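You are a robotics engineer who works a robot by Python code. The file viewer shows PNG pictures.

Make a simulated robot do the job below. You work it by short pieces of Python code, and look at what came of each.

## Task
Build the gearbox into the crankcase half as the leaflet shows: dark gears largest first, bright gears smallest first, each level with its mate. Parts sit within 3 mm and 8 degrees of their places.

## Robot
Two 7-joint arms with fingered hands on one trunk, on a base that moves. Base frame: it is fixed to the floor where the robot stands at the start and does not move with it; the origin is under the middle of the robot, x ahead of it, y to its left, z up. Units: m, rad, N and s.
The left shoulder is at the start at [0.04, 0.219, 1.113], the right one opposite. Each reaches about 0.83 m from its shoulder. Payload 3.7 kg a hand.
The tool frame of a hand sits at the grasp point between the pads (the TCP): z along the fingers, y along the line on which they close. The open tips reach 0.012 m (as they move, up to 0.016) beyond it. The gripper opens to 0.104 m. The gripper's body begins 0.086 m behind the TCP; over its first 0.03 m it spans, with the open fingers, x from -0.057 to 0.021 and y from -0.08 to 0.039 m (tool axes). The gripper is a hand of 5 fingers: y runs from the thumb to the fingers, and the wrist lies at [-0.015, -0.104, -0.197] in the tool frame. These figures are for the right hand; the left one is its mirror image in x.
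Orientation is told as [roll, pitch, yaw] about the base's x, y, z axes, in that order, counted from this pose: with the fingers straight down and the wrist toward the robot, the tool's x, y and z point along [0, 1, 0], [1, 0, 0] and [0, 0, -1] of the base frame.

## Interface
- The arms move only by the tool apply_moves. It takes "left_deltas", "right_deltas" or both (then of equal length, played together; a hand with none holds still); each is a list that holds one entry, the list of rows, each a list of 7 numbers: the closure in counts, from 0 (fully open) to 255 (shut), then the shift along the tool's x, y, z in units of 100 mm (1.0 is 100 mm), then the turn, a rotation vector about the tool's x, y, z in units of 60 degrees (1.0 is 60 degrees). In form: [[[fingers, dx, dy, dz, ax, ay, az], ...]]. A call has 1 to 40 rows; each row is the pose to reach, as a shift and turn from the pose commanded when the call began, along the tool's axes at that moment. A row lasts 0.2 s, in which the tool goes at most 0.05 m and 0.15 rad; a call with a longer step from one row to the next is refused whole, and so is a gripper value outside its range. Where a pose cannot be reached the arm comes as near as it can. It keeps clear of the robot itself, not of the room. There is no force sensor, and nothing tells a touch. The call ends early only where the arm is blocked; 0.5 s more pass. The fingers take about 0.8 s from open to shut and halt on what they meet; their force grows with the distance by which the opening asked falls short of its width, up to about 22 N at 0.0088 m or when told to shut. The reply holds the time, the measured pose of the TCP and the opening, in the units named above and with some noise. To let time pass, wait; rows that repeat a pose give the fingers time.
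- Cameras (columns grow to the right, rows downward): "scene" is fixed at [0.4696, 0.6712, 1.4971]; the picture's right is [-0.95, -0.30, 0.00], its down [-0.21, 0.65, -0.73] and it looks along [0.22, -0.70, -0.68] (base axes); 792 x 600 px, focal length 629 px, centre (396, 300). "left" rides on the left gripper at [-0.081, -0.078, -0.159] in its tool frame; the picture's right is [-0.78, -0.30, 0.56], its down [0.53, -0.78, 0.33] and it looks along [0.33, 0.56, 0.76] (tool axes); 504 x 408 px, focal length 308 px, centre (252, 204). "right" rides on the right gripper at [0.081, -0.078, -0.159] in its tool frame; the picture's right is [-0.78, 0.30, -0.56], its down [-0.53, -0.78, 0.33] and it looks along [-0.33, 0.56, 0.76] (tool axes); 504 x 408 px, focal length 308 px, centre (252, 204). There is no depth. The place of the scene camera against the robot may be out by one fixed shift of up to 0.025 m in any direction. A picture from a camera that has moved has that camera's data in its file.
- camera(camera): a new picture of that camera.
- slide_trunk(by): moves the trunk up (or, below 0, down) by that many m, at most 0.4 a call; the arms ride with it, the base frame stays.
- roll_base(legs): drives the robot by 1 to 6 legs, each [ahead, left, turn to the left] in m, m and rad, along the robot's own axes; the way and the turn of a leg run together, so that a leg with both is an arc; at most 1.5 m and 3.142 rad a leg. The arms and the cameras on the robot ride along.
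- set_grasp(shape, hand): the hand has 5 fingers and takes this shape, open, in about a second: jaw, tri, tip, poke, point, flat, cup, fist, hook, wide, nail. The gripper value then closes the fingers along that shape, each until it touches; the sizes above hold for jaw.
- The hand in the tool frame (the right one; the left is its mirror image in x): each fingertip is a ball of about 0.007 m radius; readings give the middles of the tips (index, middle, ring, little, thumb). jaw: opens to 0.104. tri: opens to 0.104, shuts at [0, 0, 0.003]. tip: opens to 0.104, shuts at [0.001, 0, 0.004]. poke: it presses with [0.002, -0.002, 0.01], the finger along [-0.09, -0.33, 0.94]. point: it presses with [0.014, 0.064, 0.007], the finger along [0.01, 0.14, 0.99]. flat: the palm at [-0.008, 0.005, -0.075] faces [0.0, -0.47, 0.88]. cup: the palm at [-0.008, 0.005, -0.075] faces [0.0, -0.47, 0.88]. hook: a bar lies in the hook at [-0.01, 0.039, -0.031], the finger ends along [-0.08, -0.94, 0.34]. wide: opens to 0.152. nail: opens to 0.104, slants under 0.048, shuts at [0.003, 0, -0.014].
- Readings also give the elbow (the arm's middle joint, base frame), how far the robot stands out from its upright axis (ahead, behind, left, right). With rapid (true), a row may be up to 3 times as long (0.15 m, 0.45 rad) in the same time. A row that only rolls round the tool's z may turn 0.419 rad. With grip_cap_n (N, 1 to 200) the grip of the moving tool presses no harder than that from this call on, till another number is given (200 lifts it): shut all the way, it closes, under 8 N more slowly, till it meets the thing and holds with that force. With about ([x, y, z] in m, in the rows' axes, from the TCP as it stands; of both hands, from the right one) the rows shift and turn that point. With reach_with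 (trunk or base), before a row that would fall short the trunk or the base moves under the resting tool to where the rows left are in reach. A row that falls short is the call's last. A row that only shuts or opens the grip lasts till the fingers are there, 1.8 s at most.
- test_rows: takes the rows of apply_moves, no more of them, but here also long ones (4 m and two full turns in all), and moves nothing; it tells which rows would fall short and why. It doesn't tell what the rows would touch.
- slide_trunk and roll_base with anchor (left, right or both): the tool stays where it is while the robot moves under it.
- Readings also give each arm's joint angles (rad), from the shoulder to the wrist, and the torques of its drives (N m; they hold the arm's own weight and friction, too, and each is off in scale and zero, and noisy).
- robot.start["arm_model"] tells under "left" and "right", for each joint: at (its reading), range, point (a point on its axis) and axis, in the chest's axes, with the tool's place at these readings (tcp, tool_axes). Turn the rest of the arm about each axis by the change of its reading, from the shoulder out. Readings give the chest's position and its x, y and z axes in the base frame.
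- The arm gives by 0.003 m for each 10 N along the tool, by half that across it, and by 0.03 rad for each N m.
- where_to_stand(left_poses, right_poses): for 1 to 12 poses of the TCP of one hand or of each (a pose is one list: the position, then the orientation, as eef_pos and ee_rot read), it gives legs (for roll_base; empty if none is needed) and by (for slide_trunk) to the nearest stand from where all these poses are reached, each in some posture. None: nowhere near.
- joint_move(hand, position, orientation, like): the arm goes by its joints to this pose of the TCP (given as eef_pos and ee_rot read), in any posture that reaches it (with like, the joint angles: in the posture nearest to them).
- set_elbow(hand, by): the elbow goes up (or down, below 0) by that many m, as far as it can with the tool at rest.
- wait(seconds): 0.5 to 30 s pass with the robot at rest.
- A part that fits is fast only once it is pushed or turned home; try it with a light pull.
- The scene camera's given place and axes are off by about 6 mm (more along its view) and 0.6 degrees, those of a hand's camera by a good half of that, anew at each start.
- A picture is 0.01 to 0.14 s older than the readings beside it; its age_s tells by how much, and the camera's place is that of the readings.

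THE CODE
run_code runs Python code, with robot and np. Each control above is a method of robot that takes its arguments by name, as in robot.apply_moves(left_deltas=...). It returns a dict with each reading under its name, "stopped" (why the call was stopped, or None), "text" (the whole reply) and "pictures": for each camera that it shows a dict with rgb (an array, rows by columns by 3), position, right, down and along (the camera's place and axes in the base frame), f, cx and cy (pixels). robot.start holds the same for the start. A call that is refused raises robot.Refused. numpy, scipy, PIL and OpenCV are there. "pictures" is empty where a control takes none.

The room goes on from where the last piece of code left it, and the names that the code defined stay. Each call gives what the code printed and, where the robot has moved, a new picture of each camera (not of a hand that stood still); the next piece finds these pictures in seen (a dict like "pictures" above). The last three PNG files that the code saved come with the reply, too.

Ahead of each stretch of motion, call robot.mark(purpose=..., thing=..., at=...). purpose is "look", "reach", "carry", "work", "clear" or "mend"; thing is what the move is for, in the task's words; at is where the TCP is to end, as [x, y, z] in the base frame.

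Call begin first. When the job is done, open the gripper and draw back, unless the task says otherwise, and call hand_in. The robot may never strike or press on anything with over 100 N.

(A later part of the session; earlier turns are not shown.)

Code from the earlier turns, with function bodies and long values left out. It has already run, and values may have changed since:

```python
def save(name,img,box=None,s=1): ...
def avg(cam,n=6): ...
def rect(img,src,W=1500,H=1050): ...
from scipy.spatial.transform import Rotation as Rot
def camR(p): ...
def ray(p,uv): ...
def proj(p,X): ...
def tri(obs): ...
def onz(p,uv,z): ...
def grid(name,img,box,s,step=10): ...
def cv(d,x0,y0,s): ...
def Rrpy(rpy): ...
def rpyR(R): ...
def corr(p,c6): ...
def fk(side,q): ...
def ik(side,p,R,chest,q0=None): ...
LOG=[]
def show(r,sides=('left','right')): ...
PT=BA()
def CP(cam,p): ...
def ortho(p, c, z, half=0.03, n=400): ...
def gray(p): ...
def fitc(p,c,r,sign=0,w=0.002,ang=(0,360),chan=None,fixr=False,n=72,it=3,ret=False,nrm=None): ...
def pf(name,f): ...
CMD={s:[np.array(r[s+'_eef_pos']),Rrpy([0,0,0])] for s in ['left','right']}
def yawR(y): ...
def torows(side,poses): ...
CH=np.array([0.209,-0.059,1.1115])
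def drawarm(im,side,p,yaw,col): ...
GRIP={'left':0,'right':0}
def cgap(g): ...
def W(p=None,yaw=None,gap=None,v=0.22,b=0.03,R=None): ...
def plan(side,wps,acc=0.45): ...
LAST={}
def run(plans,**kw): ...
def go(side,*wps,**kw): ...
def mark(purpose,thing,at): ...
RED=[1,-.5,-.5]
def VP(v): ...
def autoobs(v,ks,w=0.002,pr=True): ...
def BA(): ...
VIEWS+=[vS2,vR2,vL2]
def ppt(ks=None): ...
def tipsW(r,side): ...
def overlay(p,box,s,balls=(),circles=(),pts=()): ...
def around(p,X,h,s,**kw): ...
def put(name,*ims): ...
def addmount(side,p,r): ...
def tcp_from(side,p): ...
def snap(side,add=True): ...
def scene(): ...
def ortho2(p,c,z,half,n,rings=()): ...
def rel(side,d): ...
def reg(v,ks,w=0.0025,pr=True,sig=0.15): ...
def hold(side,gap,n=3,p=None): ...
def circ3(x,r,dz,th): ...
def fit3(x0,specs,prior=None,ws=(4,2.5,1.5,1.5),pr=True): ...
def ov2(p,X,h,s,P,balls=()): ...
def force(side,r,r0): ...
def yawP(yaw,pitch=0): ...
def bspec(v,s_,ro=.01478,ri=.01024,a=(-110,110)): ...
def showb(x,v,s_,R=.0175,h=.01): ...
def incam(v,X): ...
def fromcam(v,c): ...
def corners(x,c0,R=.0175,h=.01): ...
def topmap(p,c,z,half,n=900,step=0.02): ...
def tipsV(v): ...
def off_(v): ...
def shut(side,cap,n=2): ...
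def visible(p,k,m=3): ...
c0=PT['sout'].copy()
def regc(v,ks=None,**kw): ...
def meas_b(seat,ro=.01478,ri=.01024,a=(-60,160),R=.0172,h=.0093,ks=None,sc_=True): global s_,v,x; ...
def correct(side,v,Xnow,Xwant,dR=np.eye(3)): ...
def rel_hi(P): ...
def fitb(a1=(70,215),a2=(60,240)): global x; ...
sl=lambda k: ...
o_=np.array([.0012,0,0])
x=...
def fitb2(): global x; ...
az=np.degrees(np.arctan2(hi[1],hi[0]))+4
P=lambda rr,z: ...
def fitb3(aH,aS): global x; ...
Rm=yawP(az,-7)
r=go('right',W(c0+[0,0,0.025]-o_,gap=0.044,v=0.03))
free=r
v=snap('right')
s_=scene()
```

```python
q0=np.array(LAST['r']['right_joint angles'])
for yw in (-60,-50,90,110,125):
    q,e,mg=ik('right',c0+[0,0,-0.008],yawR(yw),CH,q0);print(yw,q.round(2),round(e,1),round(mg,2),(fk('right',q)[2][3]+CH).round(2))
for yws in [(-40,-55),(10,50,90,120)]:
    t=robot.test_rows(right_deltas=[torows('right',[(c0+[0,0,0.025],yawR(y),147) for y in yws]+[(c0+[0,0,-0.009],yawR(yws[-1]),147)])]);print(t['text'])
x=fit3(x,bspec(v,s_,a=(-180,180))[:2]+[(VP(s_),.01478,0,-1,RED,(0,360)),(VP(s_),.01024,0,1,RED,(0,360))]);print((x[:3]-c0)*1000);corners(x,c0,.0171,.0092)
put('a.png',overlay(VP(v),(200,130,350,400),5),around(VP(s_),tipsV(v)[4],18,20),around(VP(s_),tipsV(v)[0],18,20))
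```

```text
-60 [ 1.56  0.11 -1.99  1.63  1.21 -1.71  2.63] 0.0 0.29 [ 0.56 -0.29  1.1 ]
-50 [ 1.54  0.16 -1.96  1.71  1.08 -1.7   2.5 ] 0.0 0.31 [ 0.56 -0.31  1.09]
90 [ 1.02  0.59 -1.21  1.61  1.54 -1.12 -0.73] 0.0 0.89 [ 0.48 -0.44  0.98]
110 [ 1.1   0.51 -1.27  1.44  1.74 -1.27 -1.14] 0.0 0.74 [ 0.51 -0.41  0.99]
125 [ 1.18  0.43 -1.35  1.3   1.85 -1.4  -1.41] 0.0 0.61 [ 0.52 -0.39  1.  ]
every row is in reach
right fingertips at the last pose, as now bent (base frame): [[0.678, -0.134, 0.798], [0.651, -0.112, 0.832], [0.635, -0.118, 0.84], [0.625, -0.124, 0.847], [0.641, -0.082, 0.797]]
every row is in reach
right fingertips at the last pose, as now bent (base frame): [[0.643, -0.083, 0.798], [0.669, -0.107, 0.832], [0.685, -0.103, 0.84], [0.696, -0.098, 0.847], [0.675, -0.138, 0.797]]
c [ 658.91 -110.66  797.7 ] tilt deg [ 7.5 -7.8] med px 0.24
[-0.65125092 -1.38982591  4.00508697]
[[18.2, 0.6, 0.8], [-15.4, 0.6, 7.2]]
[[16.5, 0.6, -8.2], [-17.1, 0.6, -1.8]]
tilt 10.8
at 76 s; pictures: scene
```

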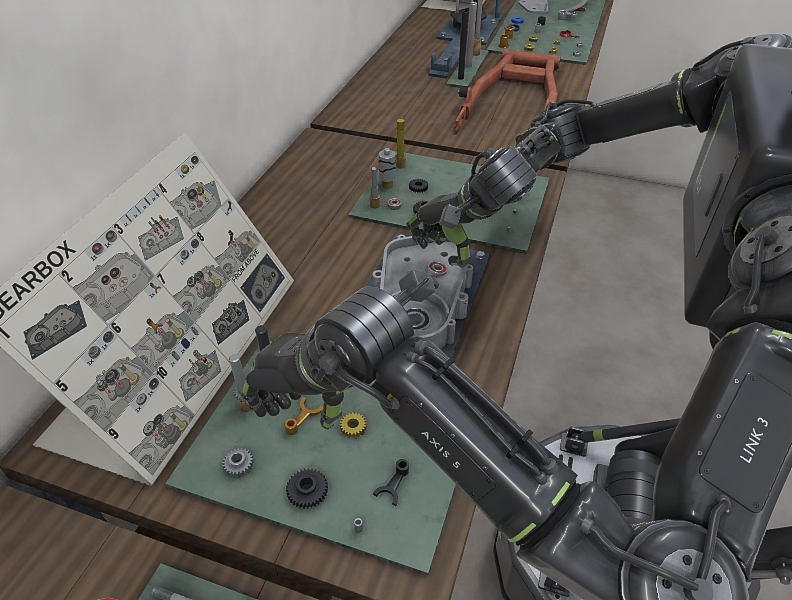

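View /workdir/runs/start0/a.png

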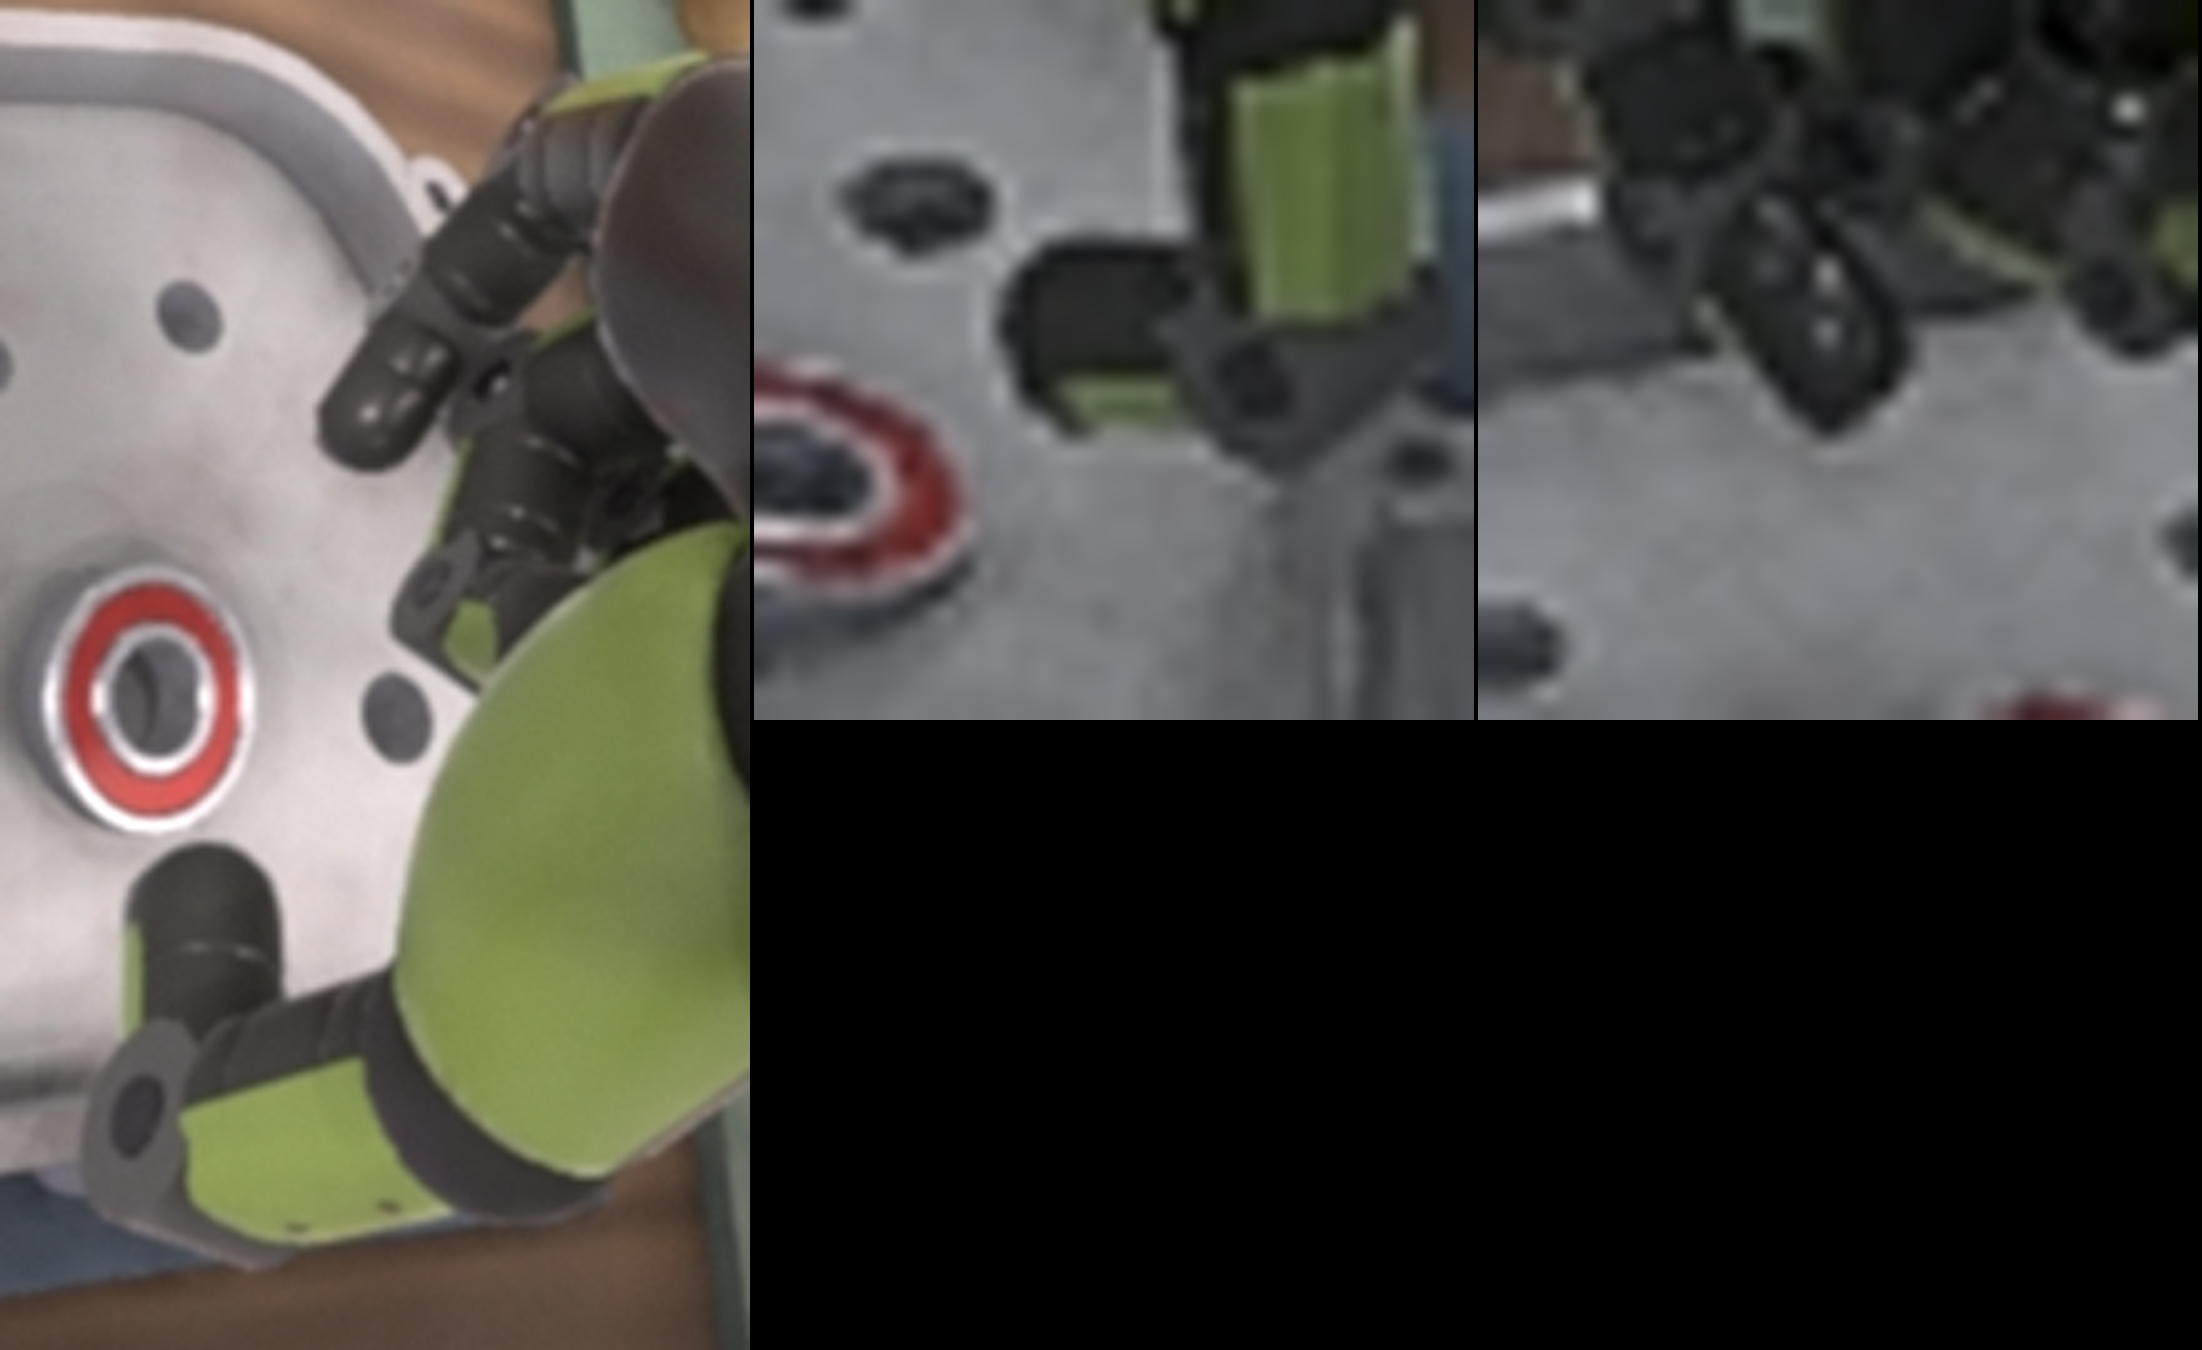

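```python
VIEWS.append(v)
Rm=yawP(-52,0);midn=np.array([0.001,-0.0012,0]);bc=c0+[-0.0003,-0.0005,0]
tg=bc-Rm@midn-np.array([0.0005,0.0005,0])+[0,0,-0.005]
mark('mend','large bearing',tg)
r=go('right',W(tg+[0,0,0.014],R=Rm,v=0.15,b=0.004),W(tg,v=0.03));print(force('right',r,free).round(1),r['right_joint torques'])
v=snap('right');s_=scene();regc(v,['sin','dfar','rod','drum','dnear','c','a'],pr=True);print((tipsV(v)-c0)*1000)
put('a.png',around(VP(v),c0+[0,0,.005],90,4,balls=tipsV(v)),around(VP(s_),c0+[0,0,.01],35,10))
```

```text
right t 77.8 rows 9 pos [ 658.1 -111.   788.5] err [-0.6  0.8 -0.2] rot [ -0.2  -0.1 -52.2] gap 0.044 q [ 1.27  0.23 -1.64  1.72  0.82 -1.96  2.36]
   tips [[0.9, 28.8, -13.3], [-9.4, -4.3, -46.5], [-24.6, -6.7, -55.1], [-37.2, -8.0, -60.9], [1.7, -30.0, -15.3]]
[ 0.4  1.7 -2. ] [13.61, -0.24, 5.22, 1.7, -0.58, -0.52, 0.0]
right tcp(cam) [ 658.73 -109.6   788.04] -cmd [ 0.01  2.23 -0.65] rot [-2.000e-01 -2.000e-02 -5.216e+01]
reg ['sin', 'dfar', 'rod', 'drum', 'c', 'a'] res px [-0.04  0.16  0.09 -0.08 -0.02  0.03  0.02  0.2  -0.02 -0.1  -0.02 -0.19] 
  tcp [ 658.41 -110.39  788.36] -cmd [-0.3   1.44 -0.34] [ -0.19  -0.06 -52.17]
[[ 17.25036643 -23.2788953    7.98651711]
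 [-11.11916709  -3.36111879  41.18880238]
 [-24.57856648 -10.76458363  49.83711298]
 [-35.31551413 -17.44993805  55.6778314 ]
 [-18.17971719  23.65747342   9.9272556 ]]
at 78 s; pictures: scene, right, a.png
```

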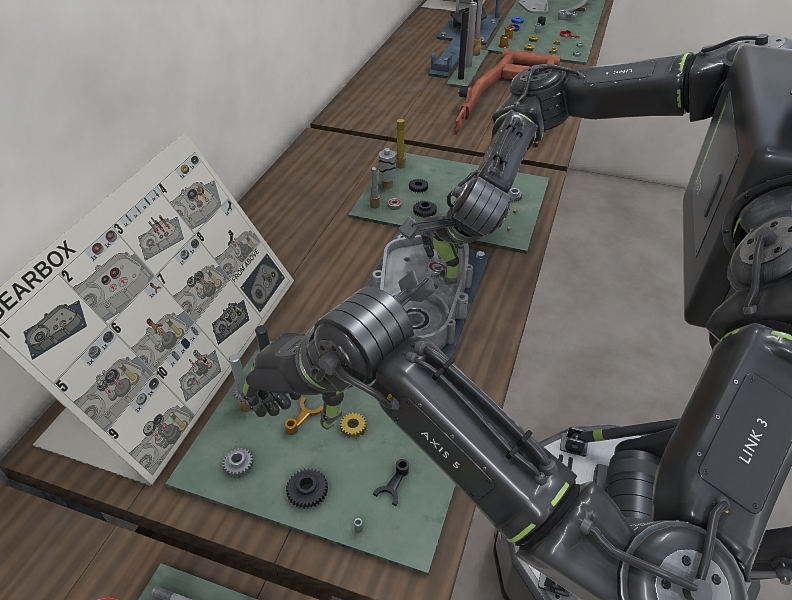

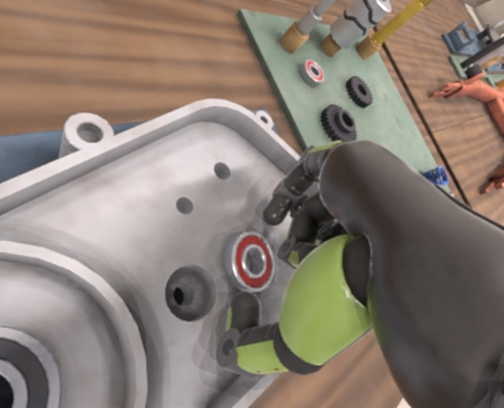

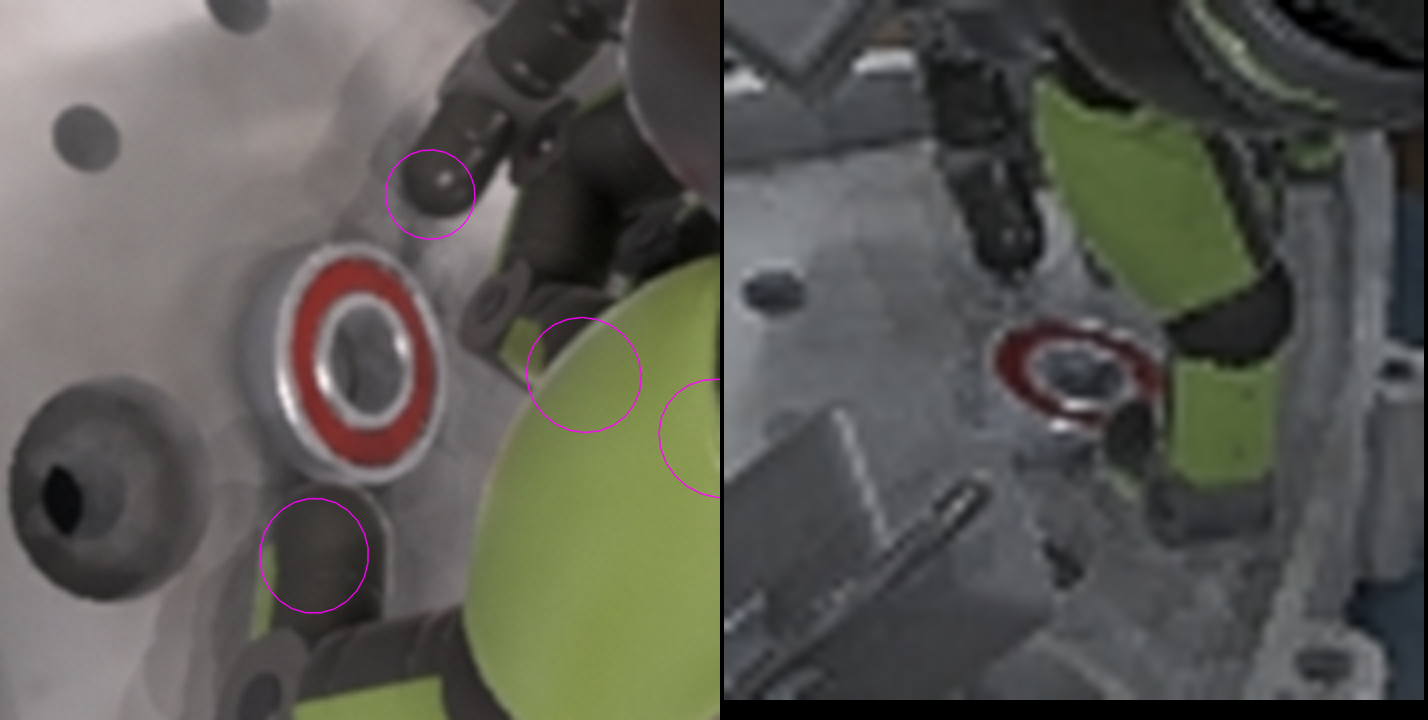

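```python
VIEWS.append(v);free=LAST['r']
r=go('right',W(rel('right',[0.0003,-0.0006,-0.004]),v=0.02));print(force('right',r,free).round(1),r['right_joint torques'])
NF=['sin','dfar','rod','drum','dnear','c','a']
v=snap('right');s_=scene();regc(v,NF,pr=True);print((tipsV(v)[[0,4]]-c0)*1000)
put('a.png',around(VP(v),c0+[0,0,.005],90,4),around(VP(s_),c0+[0,0,.01],35,10))
```

```text
right t 78.6 rows 2 pos [ 658.3 -111.9  786.3] err [-0.7  0.5  1.6] rot [ -0.2  -0.1 -52.2] gap 0.044 q [ 1.31  0.22 -1.69  1.72  0.86 -1.93  2.39]
   tips [[0.9, 28.8, -13.3], [-9.4, -4.3, -46.5], [-24.6, -6.7, -55.1], [-37.2, -8.0, -60.9], [1.7, -30.0, -15.3]]
[-0.8 -0.1  0.8] [13.57, -0.02, 5.42, 0.96, -0.56, -0.42, 0.0]
right tcp(cam) [ 658.74 -110.67  785.43] -cmd [-0.28  1.76  0.74] rot [ -0.25  -0.09 -52.16]
reg ['sin', 'dfar', 'rod', 'drum', 'c', 'a'] res px [ 0.15  0.28  0.01 -0.1   0.09 -0.04  0.14  0.18 -0.3  -0.06 -0.16 -0.18] 
  tcp [ 658.58 -111.68  784.55] -cmd [-0.44  0.75 -0.14] [ -0.13  -0.13 -52.14]
[[ 17.4016393  -24.55681139   4.22161872]
 [-18.0497982   22.36670585   6.08148688]]
at 79 s; pictures: scene, right, a.png
```

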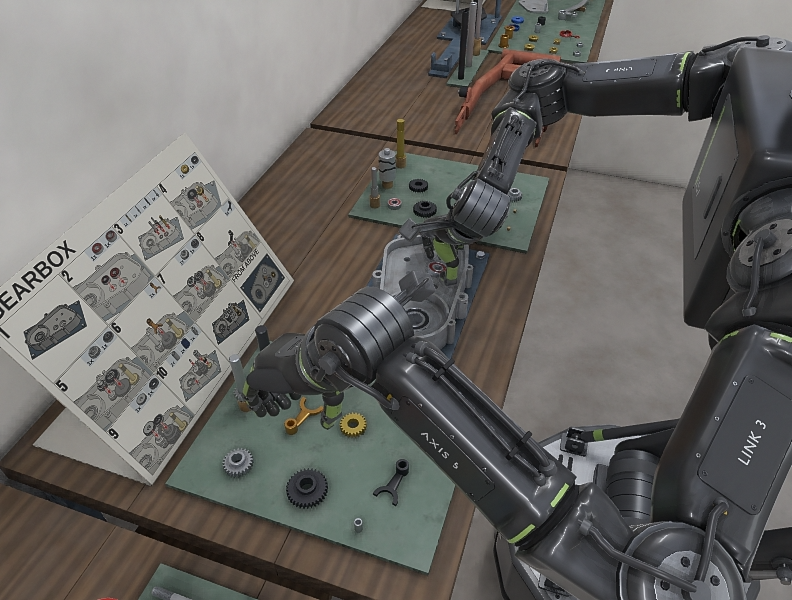

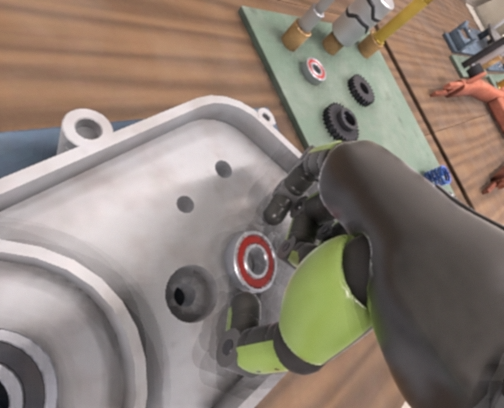

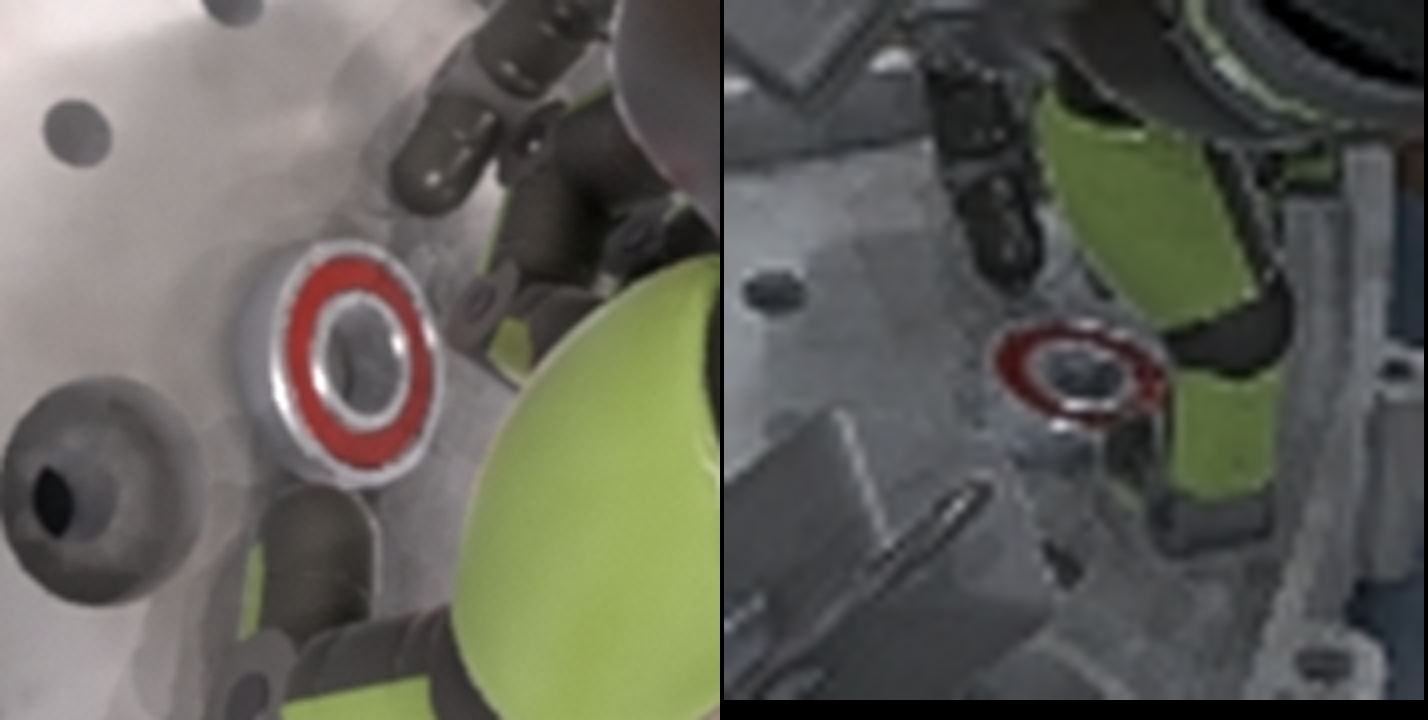

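```python
VIEWS.append(v)
p1=rel('right',[0,0.0004,-0.002]);Rc=CMD['right'][1]
r=run({'right':[(p1,Rc,GRIP['right']),(p1,Rc,255)]},grip_cap_n=7);print(force('right',r,free).round(1),r['right_joint torques'])
v=snap('right');s_=scene();regc(v,NF,pr=True);print((tipsV(v)[[0,4]]-c0)*1000)
fitb3([(-30,100),(170,280)],(-100,90))
put('b.png',around(VP(v),c0+[0,0,.005],90,4),around(VP(s_),c0+[0,0,.01],35,10))
```

```text
right t 80.2 rows 2 pos [ 658.5 -112.3  785. ] err [-0.5 -0.3  2.3] rot [ -0.2   0.1 -52. ] gap 0.0289 q [ 1.34  0.22 -1.73  1.71  0.89 -1.89  2.41]
   tips [[2.3, 21.1, -14.7], [-9.2, -3.4, -53.4], [-23.9, -7.2, -61.1], [-35.8, -7.5, -66.9], [1.9, -24.3, -14.7]]
[-1.  -0.   2.2] [13.83, -0.59, 4.8, 0.51, -0.41, -0.33, 0.01]
right tcp(cam) [ 659.69 -109.96  784.15] -cmd [0.67 2.06 1.45] rot [-1.700e-01 -2.000e-02 -5.209e+01]
reg ['sin', 'dfar', 'rod', 'drum', 'c', 'a'] res px [-0.08  0.44 -0.02 -0.14 -0.    0.07  0.19  0.23 -0.02 -1.77  0.01 -0.02] 
  tcp [ 658.99 -110.9   783.48] -cmd [-0.03  1.13  0.78] [-1.900e-01  4.000e-02 -5.202e+01]
[[ 14.26614338 -16.82646835   4.4596077 ]
 [-13.9896846   18.71121553   4.49438625]]
c [ 658.95 -110.93  797.16] tilt deg [ 8.4 -8.8] med px 0.30
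[-0.61888535 -1.65920017  3.46384445]
[[18.3, 0.8, -0.1], [-15.1, 0.8, 7.1]]
[[16.4, 0.8, -8.9], [-17.0, 0.8, -1.7]]
tilt 12.2
at 80 s; pictures: scene, right, a.png, b.png
```

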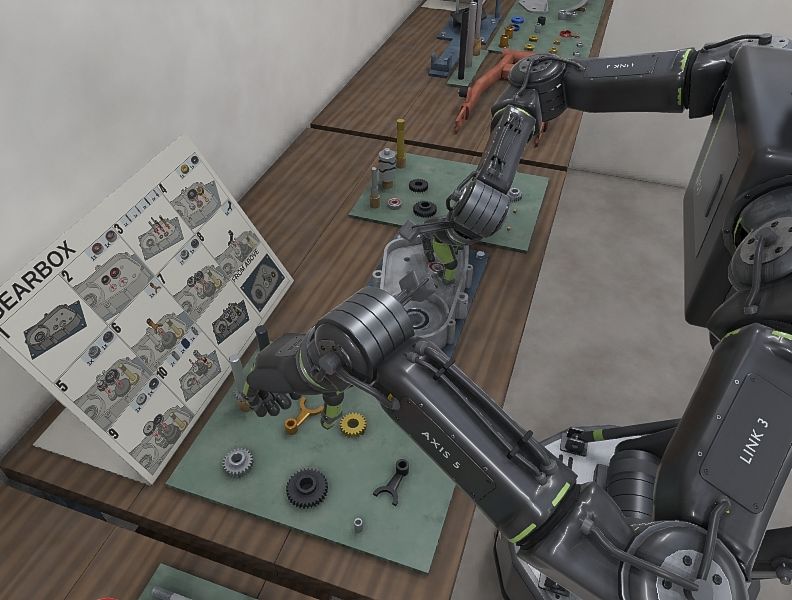

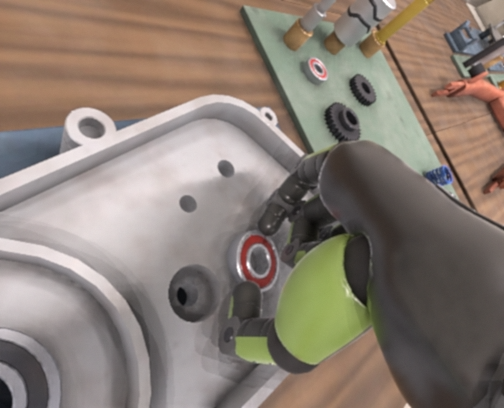

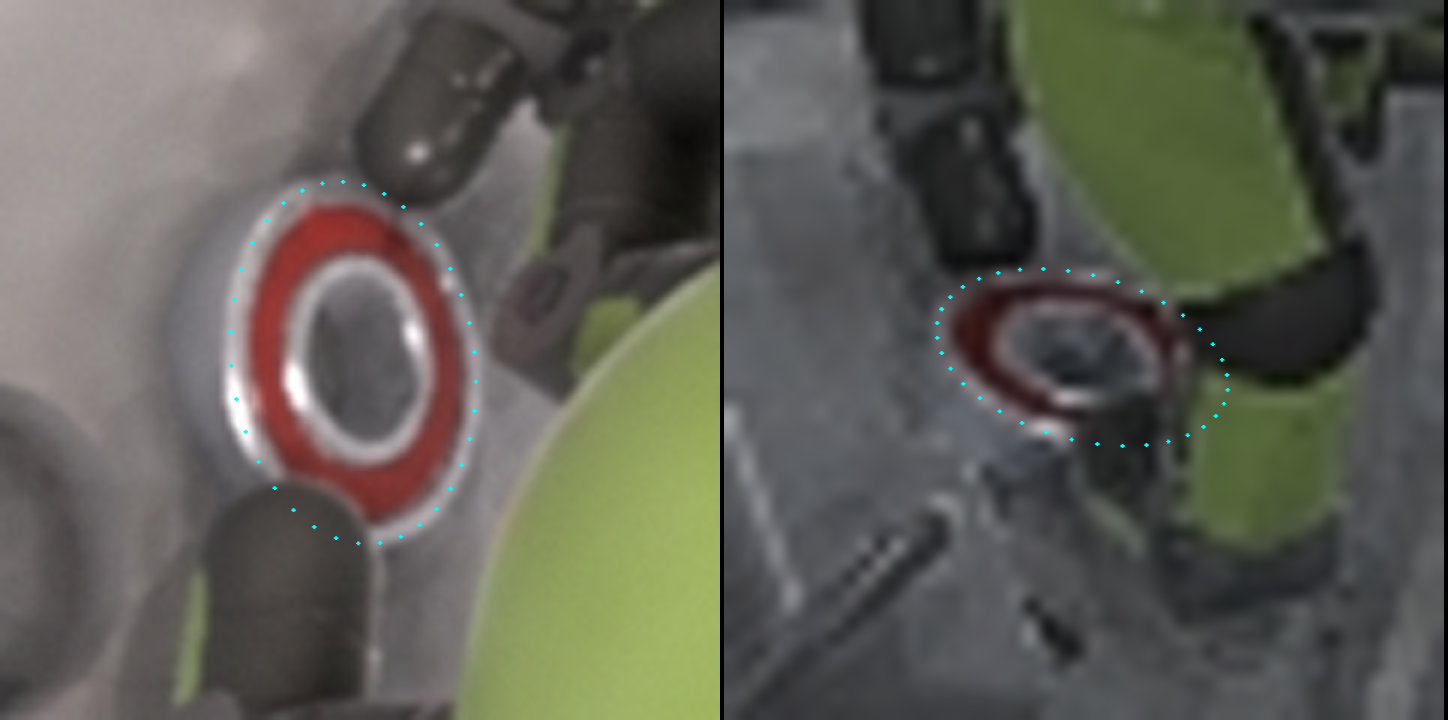

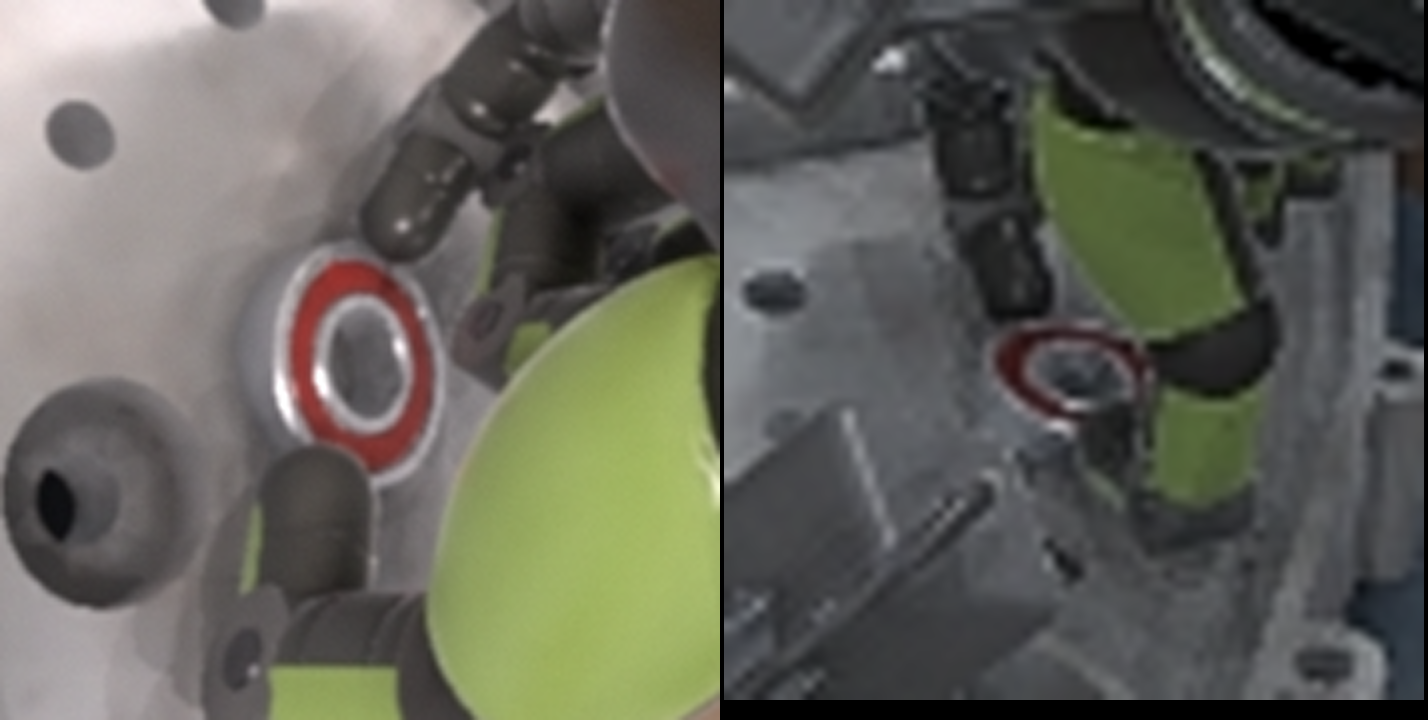

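```python
dR=Rot.from_rotvec(np.radians([-5.8,5.0,0])).as_matrix()
pc=c0+[0,0,0.004]
p1,R1=correct('right',v,pc,pc+[0,0,0.004],dR)
r=go('right',W(p1,R=R1,v=0.04));print(force('right',r,free).round(1),r['right_joint torques'])
v=snap('right');s_=scene();regc(v,['sin','dfar','rod','drum','a'],pr=True);print((tipsV(v)[[0,4]]-c0)*1000)
fitb3([(-30,100),(170,280)],(-100,90))
```

```text
right t 81.9 rows 6 pos [ 657.8 -113.3  787.4] err [0.  0.2 0.4] rot [ -7.4  -1.4 -51.7] gap 0.028 q [ 1.44  0.14 -1.84  1.61  1.06 -1.87  2.37]
   tips [[1.9, 20.0, -14.4], [-9.2, -3.6, -57.4], [-25.4, -4.5, -65.9], [-37.4, -6.2, -70.0], [2.2, -24.3, -13.8]]
[-1.1  2.1 -1.9] [15.5, 0.96, 5.2, 0.31, -0.65, -1.05, 0.09]
right tcp(cam) [ 657.23 -112.65  787.89] -cmd [-0.55  0.81  0.86] rot [ -7.49  -1.45 -51.87]
reg ['sin', 'dfar', 'rod', 'drum', 'a'] res px [-0.05  0.08  0.12  0.03 -0.03 -0.07  0.03  0.07 -0.11 -0.14] 
  tcp [ 657.03 -113.08  787.09] -cmd [-0.76  0.38  0.05] [ -7.45  -1.41 -51.83]
[[ 12.56002893 -16.93692491   7.91036054]
 [-14.62653008  18.00389937   6.18704758]]
c [ 658.43 -110.99  798.89] tilt deg [ 4.2 -7.1] med px 0.30
[-1.13281115 -1.7208922   5.19951734]
[[18.8, 0.9, 2.7], [-15.1, 0.9, 7.7]]
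[[17.5, 0.9, -6.2], [-16.4, 0.9, -1.2]]
tilt 8.3
at 82 s; pictures: scene, right, a.png
```

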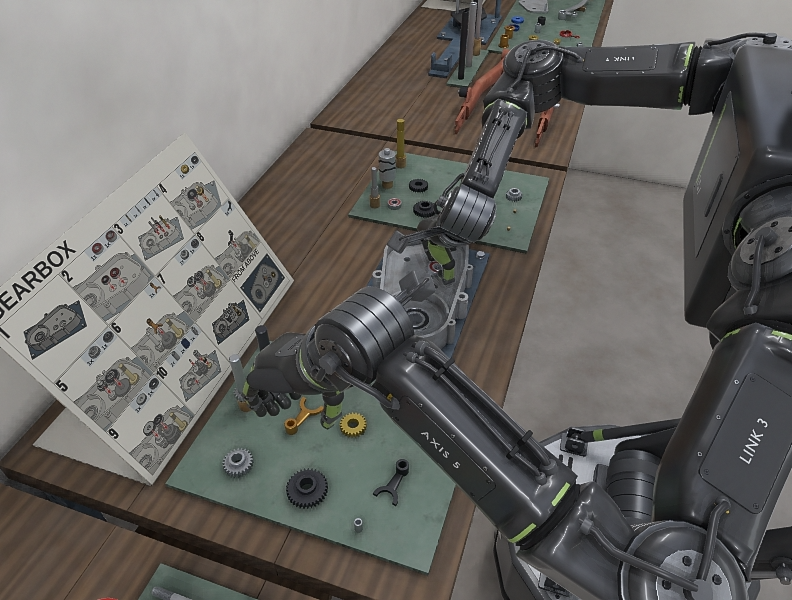

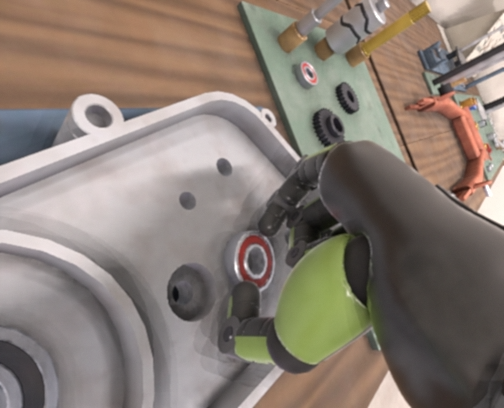

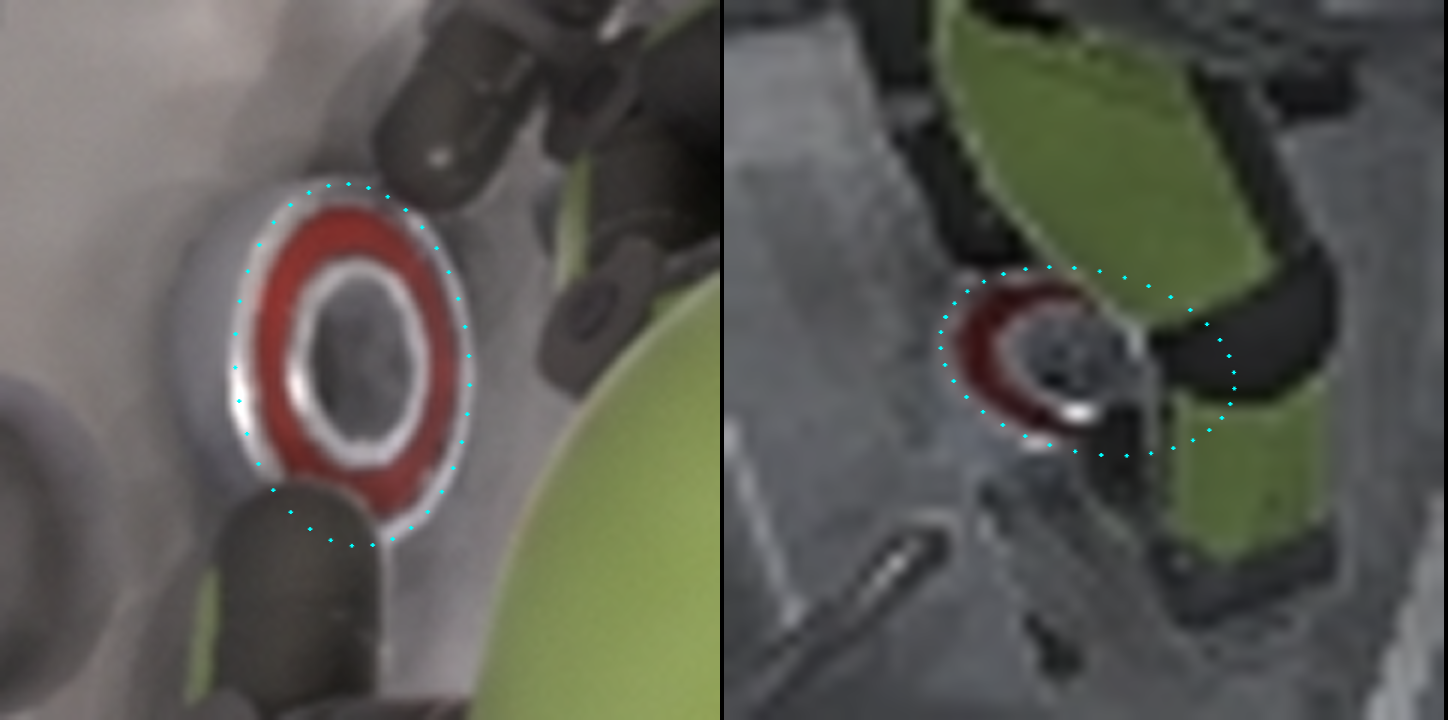

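```python
VIEWS.append(v)
for vv in VIEWS[-4:]: vv['obs'].pop('c',None)
BA();c0=PT['sout'].copy();ppt(['sout','sin','rod'])
def fitH(aH):
    global x
    x0=x.copy();x0[:2]=c0[:2]+np.array([x[4],-x[3]])*0.005
    x=fit3(x0,[(VP(v),.01478,0,-1,RED,aH),(VP(v),.01024,0,1,RED,aH)],prior=[.00012,.00012,.01,.5,.5],ws=(5,3,2,1.5));print((x[:3]-c0)*1000);corners(x,c0,.0171,.0092)
vk=v
for v in [VIEWS[-5],VIEWS[-3],VIEWS[-2],vk]:
    x=np.r_[c0+[0,0,.0045],.1,-.1];fitH([(-30,100),(170,300)])
th=np.linspace(0,6.283,49)
put('a.png',ov2(VP(v),x[:3],40,10,np.vstack([circ3(x,.0171,0.0006,th),circ3(x,.0171,-.0092,th)])),around(VP(v),x[:3],40,10,circles=[(c0,.0175)]))
```

```text
rms 0.48 {'scene': [-10.1, 13.9, -17.7, -4.3, -6.8, -0.1], 'left': [-1.5, -3.7, -0.4, 3.7, 1.1, 1.2], 'right': [1.9, -0.6, 4.6, -2.4, -3.3, 0.1]}
dp rms [0.37 0.32 0.41 0.7  0.87 0.63]
sout [ 660.  -109.4  793.7]; sin [660.9 -69.5 793.8]; rod [704.6 -86.4 793.8]
c [ 659.61 -109.66  800.82] tilt deg [ 5.2 10. ] med px 0.15
[-0.39675903 -0.26720293  7.14164913]
[[16.5, -0.4, 3.8], [-17.0, -0.4, 10.5]]
[[14.7, -0.4, -5.2], [-18.8, -0.4, 1.5]]
tilt 11.3
c [ 659.48 -109.91  798.8 ] tilt deg [ 8.7 -8.6] med px 0.30
[-0.52205736 -0.51506433  5.12900073]
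[[17.4, -0.0, 1.5], [-16.0, -0.0, 8.7]]
[[15.5, -0.0, -7.5], [-17.9, -0.0, -0.2]]
tilt 12.2
c [ 659.48 -109.9   798.81] tilt deg [ 9.2 -7.4] med px 0.22
[-0.52151378 -0.50806776  5.13291755]
[[17.5, -0.1, 1.6], [-16.0, -0.1, 8.6]]
[[15.6, -0.1, -7.4], [-17.9, -0.1, -0.4]]
tilt 11.8
c [ 659.14 -109.9   800.28] tilt deg [ 4.9 -7.9] med px 0.37
[-0.8593218  -0.49894601  6.60682242]
[[17.9, -0.0, 3.9], [-15.9, -0.0, 9.4]]
[[16.4, -0.0, -5.2], [-17.4, -0.0, 0.3]]
tilt 9.2
at 82 s; pictures: a.png
```

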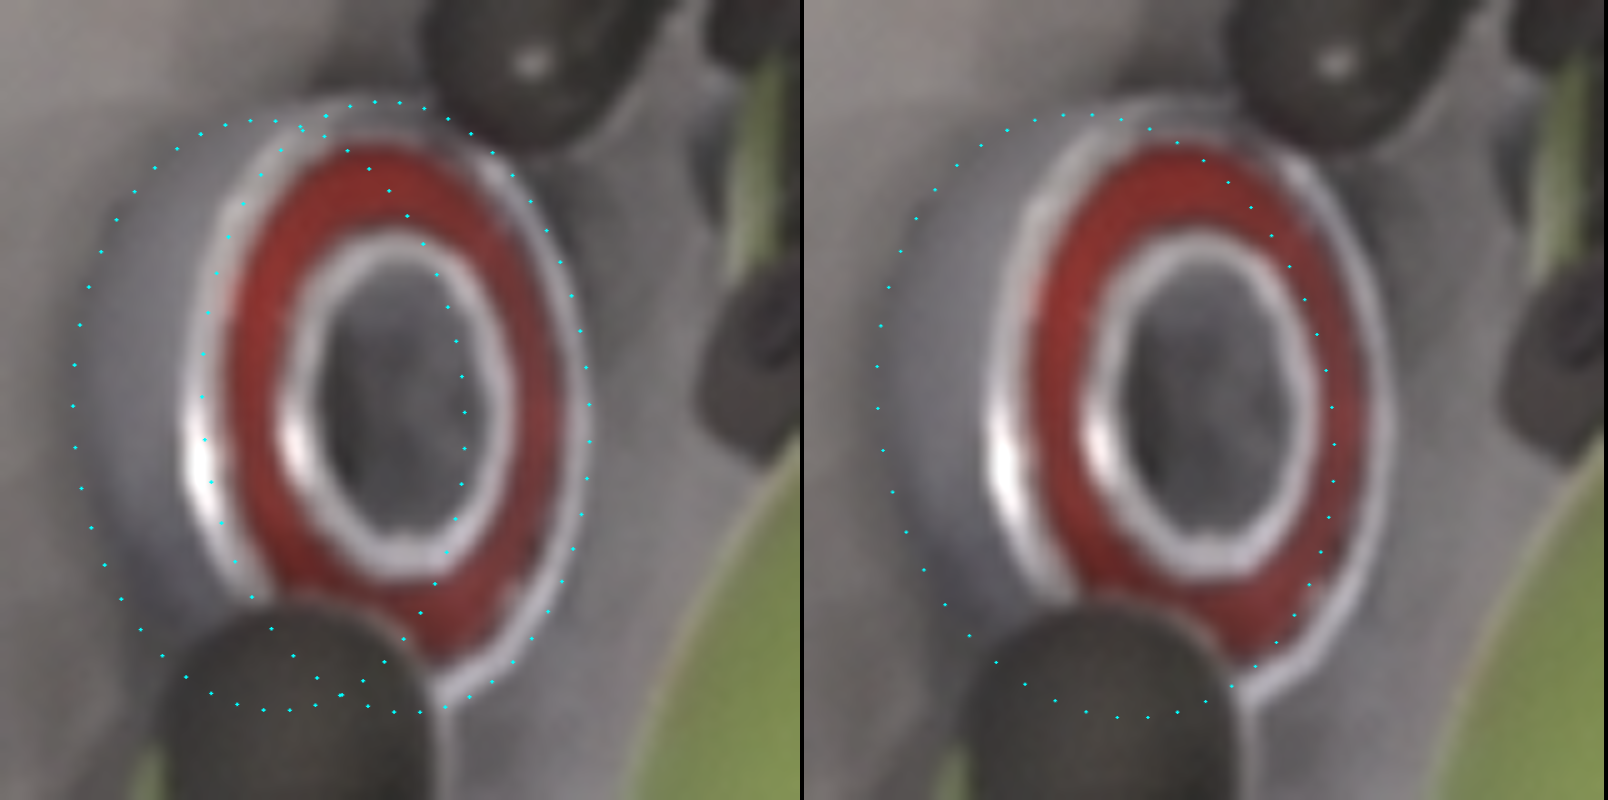

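```python
hi=np.array([-x[4],x[3],0]);hi/=np.linalg.norm(hi)
dR=Rot.from_rotvec(-np.r_[x[3:],0]*0.5).as_matrix();pc=c0+[0,0,0.007]
p1,R1=correct('right',v,pc,pc-hi*0.0011+[0,0,0.0003],dR)
r=go('right',W(p1,R=R1,v=0.03));print(force('right',r,free).round(1),r['right_joint torques'])
v=snap('right');s_=scene();regc(v,['sin','dfar','rod','drum','a'],pr=True);print((tipsV(v)[[0,4]]-c0)*1000)
def showH():
    put('a.png',ov2(VP(v),x[:3],40,9,np.vstack([circ3(x,.0171,0.0006,th),circ3(x,.0171,-.0092,th)])),around(VP(v),x[:3],40,9),around(VP(s_),x[:3],20,9))
fitH([(-30,100),(170,300)]);showH()
```

```text
right t 83.0 rows 5 pos [ 655.9 -114.8  788.4] err [-0.  -0.2  0.7] rot [-12.2  -0.8 -51.7] gap 0.0278 q [ 1.47  0.1  -1.88  1.54  1.15 -1.86  2.31]
   tips [[1.4, 21.0, -13.3], [-9.2, -3.6, -57.4], [-25.4, -4.5, -65.9], [-37.4, -6.2, -70.0], [-0.2, -23.7, -13.6]]
[-1.4  3.2 -0.1] [14.79, 0.68, 4.37, -0.48, -0.57, -1.11, 0.06]
right tcp(cam) [ 655.75 -111.95  787.51] -cmd [-0.19  2.65 -0.23] rot [-12.07  -0.87 -51.69]
reg ['sin', 'dfar', 'rod', 'drum', 'a'] res px [ 0.    0.08  0.21 -0.04 -0.13 -0.   -0.06  0.09 -0.03 -0.17] 
  tcp [ 655.84 -113.34  788.1 ] -cmd [-0.1   1.26  0.36] [-11.99  -0.89 -51.7 ]
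[[ 11.96792207 -17.70862567   7.47036849]
 [-16.91787807  16.44317778   7.40057294]]
c [ 659.41 -109.84  800.52] tilt deg [ 5.6 -7.3] med px 0.37
[-0.59420024 -0.44209669  6.84706279]
[[17.6, -0.0, 4.1], [-16.1, -0.0, 9.6]]
[[16.1, -0.0, -5.0], [-17.6, -0.0, 0.5]]
tilt 9.2
at 83 s; pictures: scene, right, a.png
```

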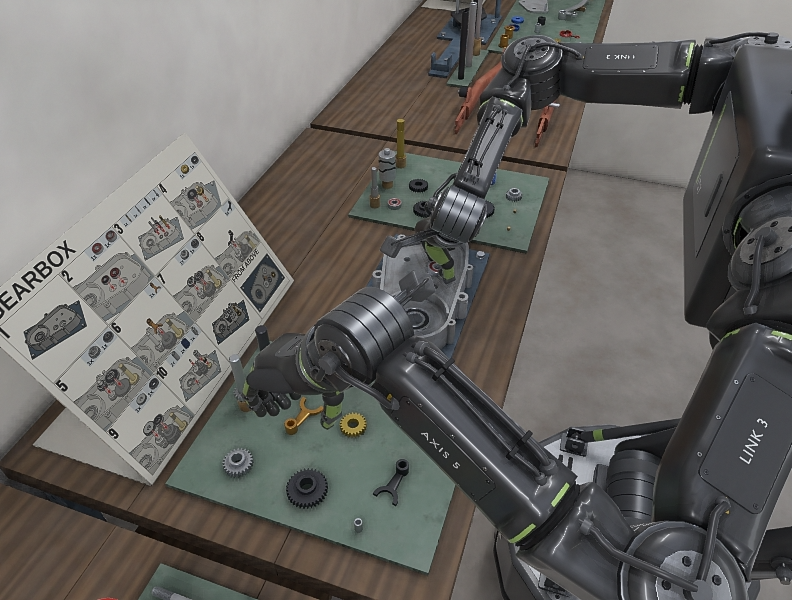

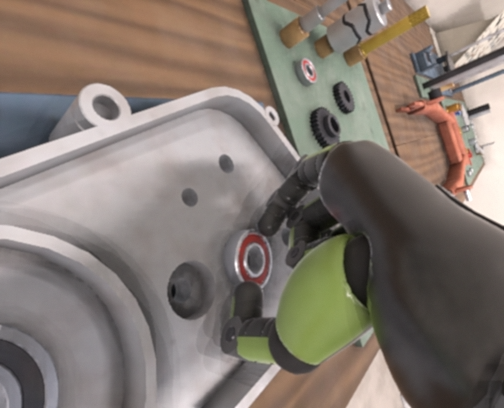

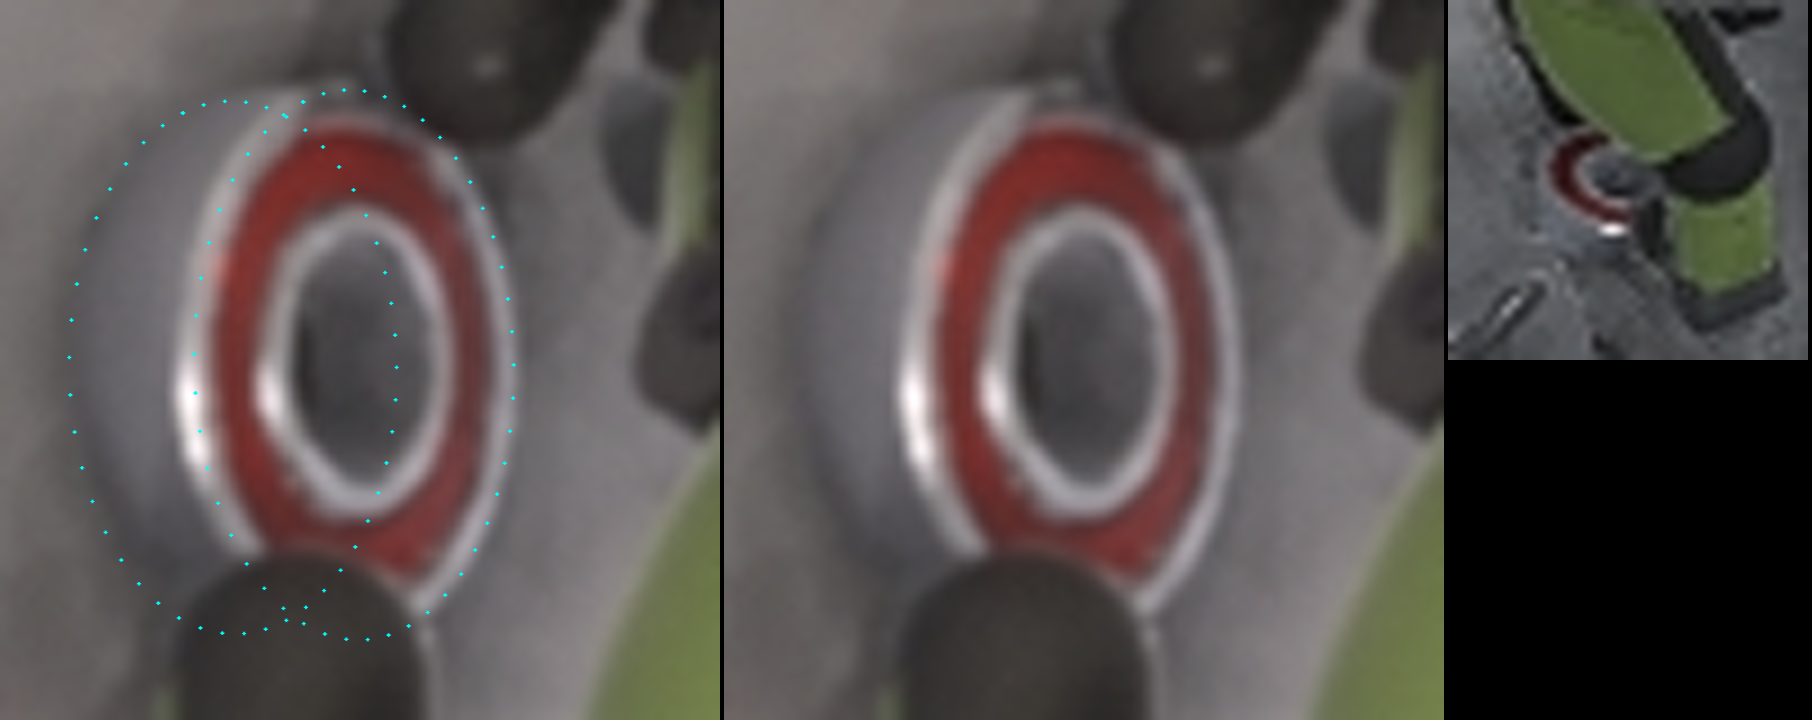

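```python
r=go('right',W(rel('right',hi*0.0004+[0,0,0.0018]),v=0.006));print(force('right',r,free).round(1),r['right_joint torques'])
v=snap('right');s_=scene();regc(v,['sin','dfar','rod','drum','a'],pr=True);print((tipsV(v)[[0,4]]-c0)*1000)
fitH([(-30,100),(170,300)]);showH()
```

```text
right t 83.8 rows 2 pos [ 656.4 -114.5  790. ] err [ 0.1 -0.1  0.5] rot [-12.1  -1.  -51.6] gap 0.0275 q [ 1.47  0.1  -1.88  1.55  1.15 -1.87  2.31]
   tips [[1.4, 20.2, -13.1], [-9.2, -3.6, -57.4], [-25.4, -4.5, -65.9], [-37.4, -6.2, -70.0], [-0.2, -23.7, -13.6]]
[-1.5  2.5 -1.5] [15.75, 1.06, 4.84, -0.18, -0.64, -1.07, 0.07]
right tcp(cam) [ 655.61 -112.17  788.14] -cmd [-0.67  2.22 -1.4 ] rot [-12.15  -0.88 -51.65]
reg ['sin', 'dfar', 'rod', 'drum', 'a'] res px [ 0.05 -0.03  0.02 -0.04 -0.05 -0.01  0.    0.09 -0.01  0.  ] 
  tcp [ 655.61 -113.55  788.77] -cmd [-0.66  0.83 -0.77] [-12.17  -0.91 -51.7 ]
[[ 11.24678955 -17.2928733    7.92599018]
 [-17.10883241  16.26248287   8.05551332]]
c [ 659.29 -109.89  800.83] tilt deg [ 5.5 -6.8] med px 0.31
[-0.71457664 -0.48945562  7.15337985]
[[17.8, -0.1, 4.6], [-16.0, -0.1, 9.7]]
[[16.4, -0.1, -4.5], [-17.4, -0.1, 0.6]]
tilt 8.7
at 84 s; pictures: scene, a.png
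```

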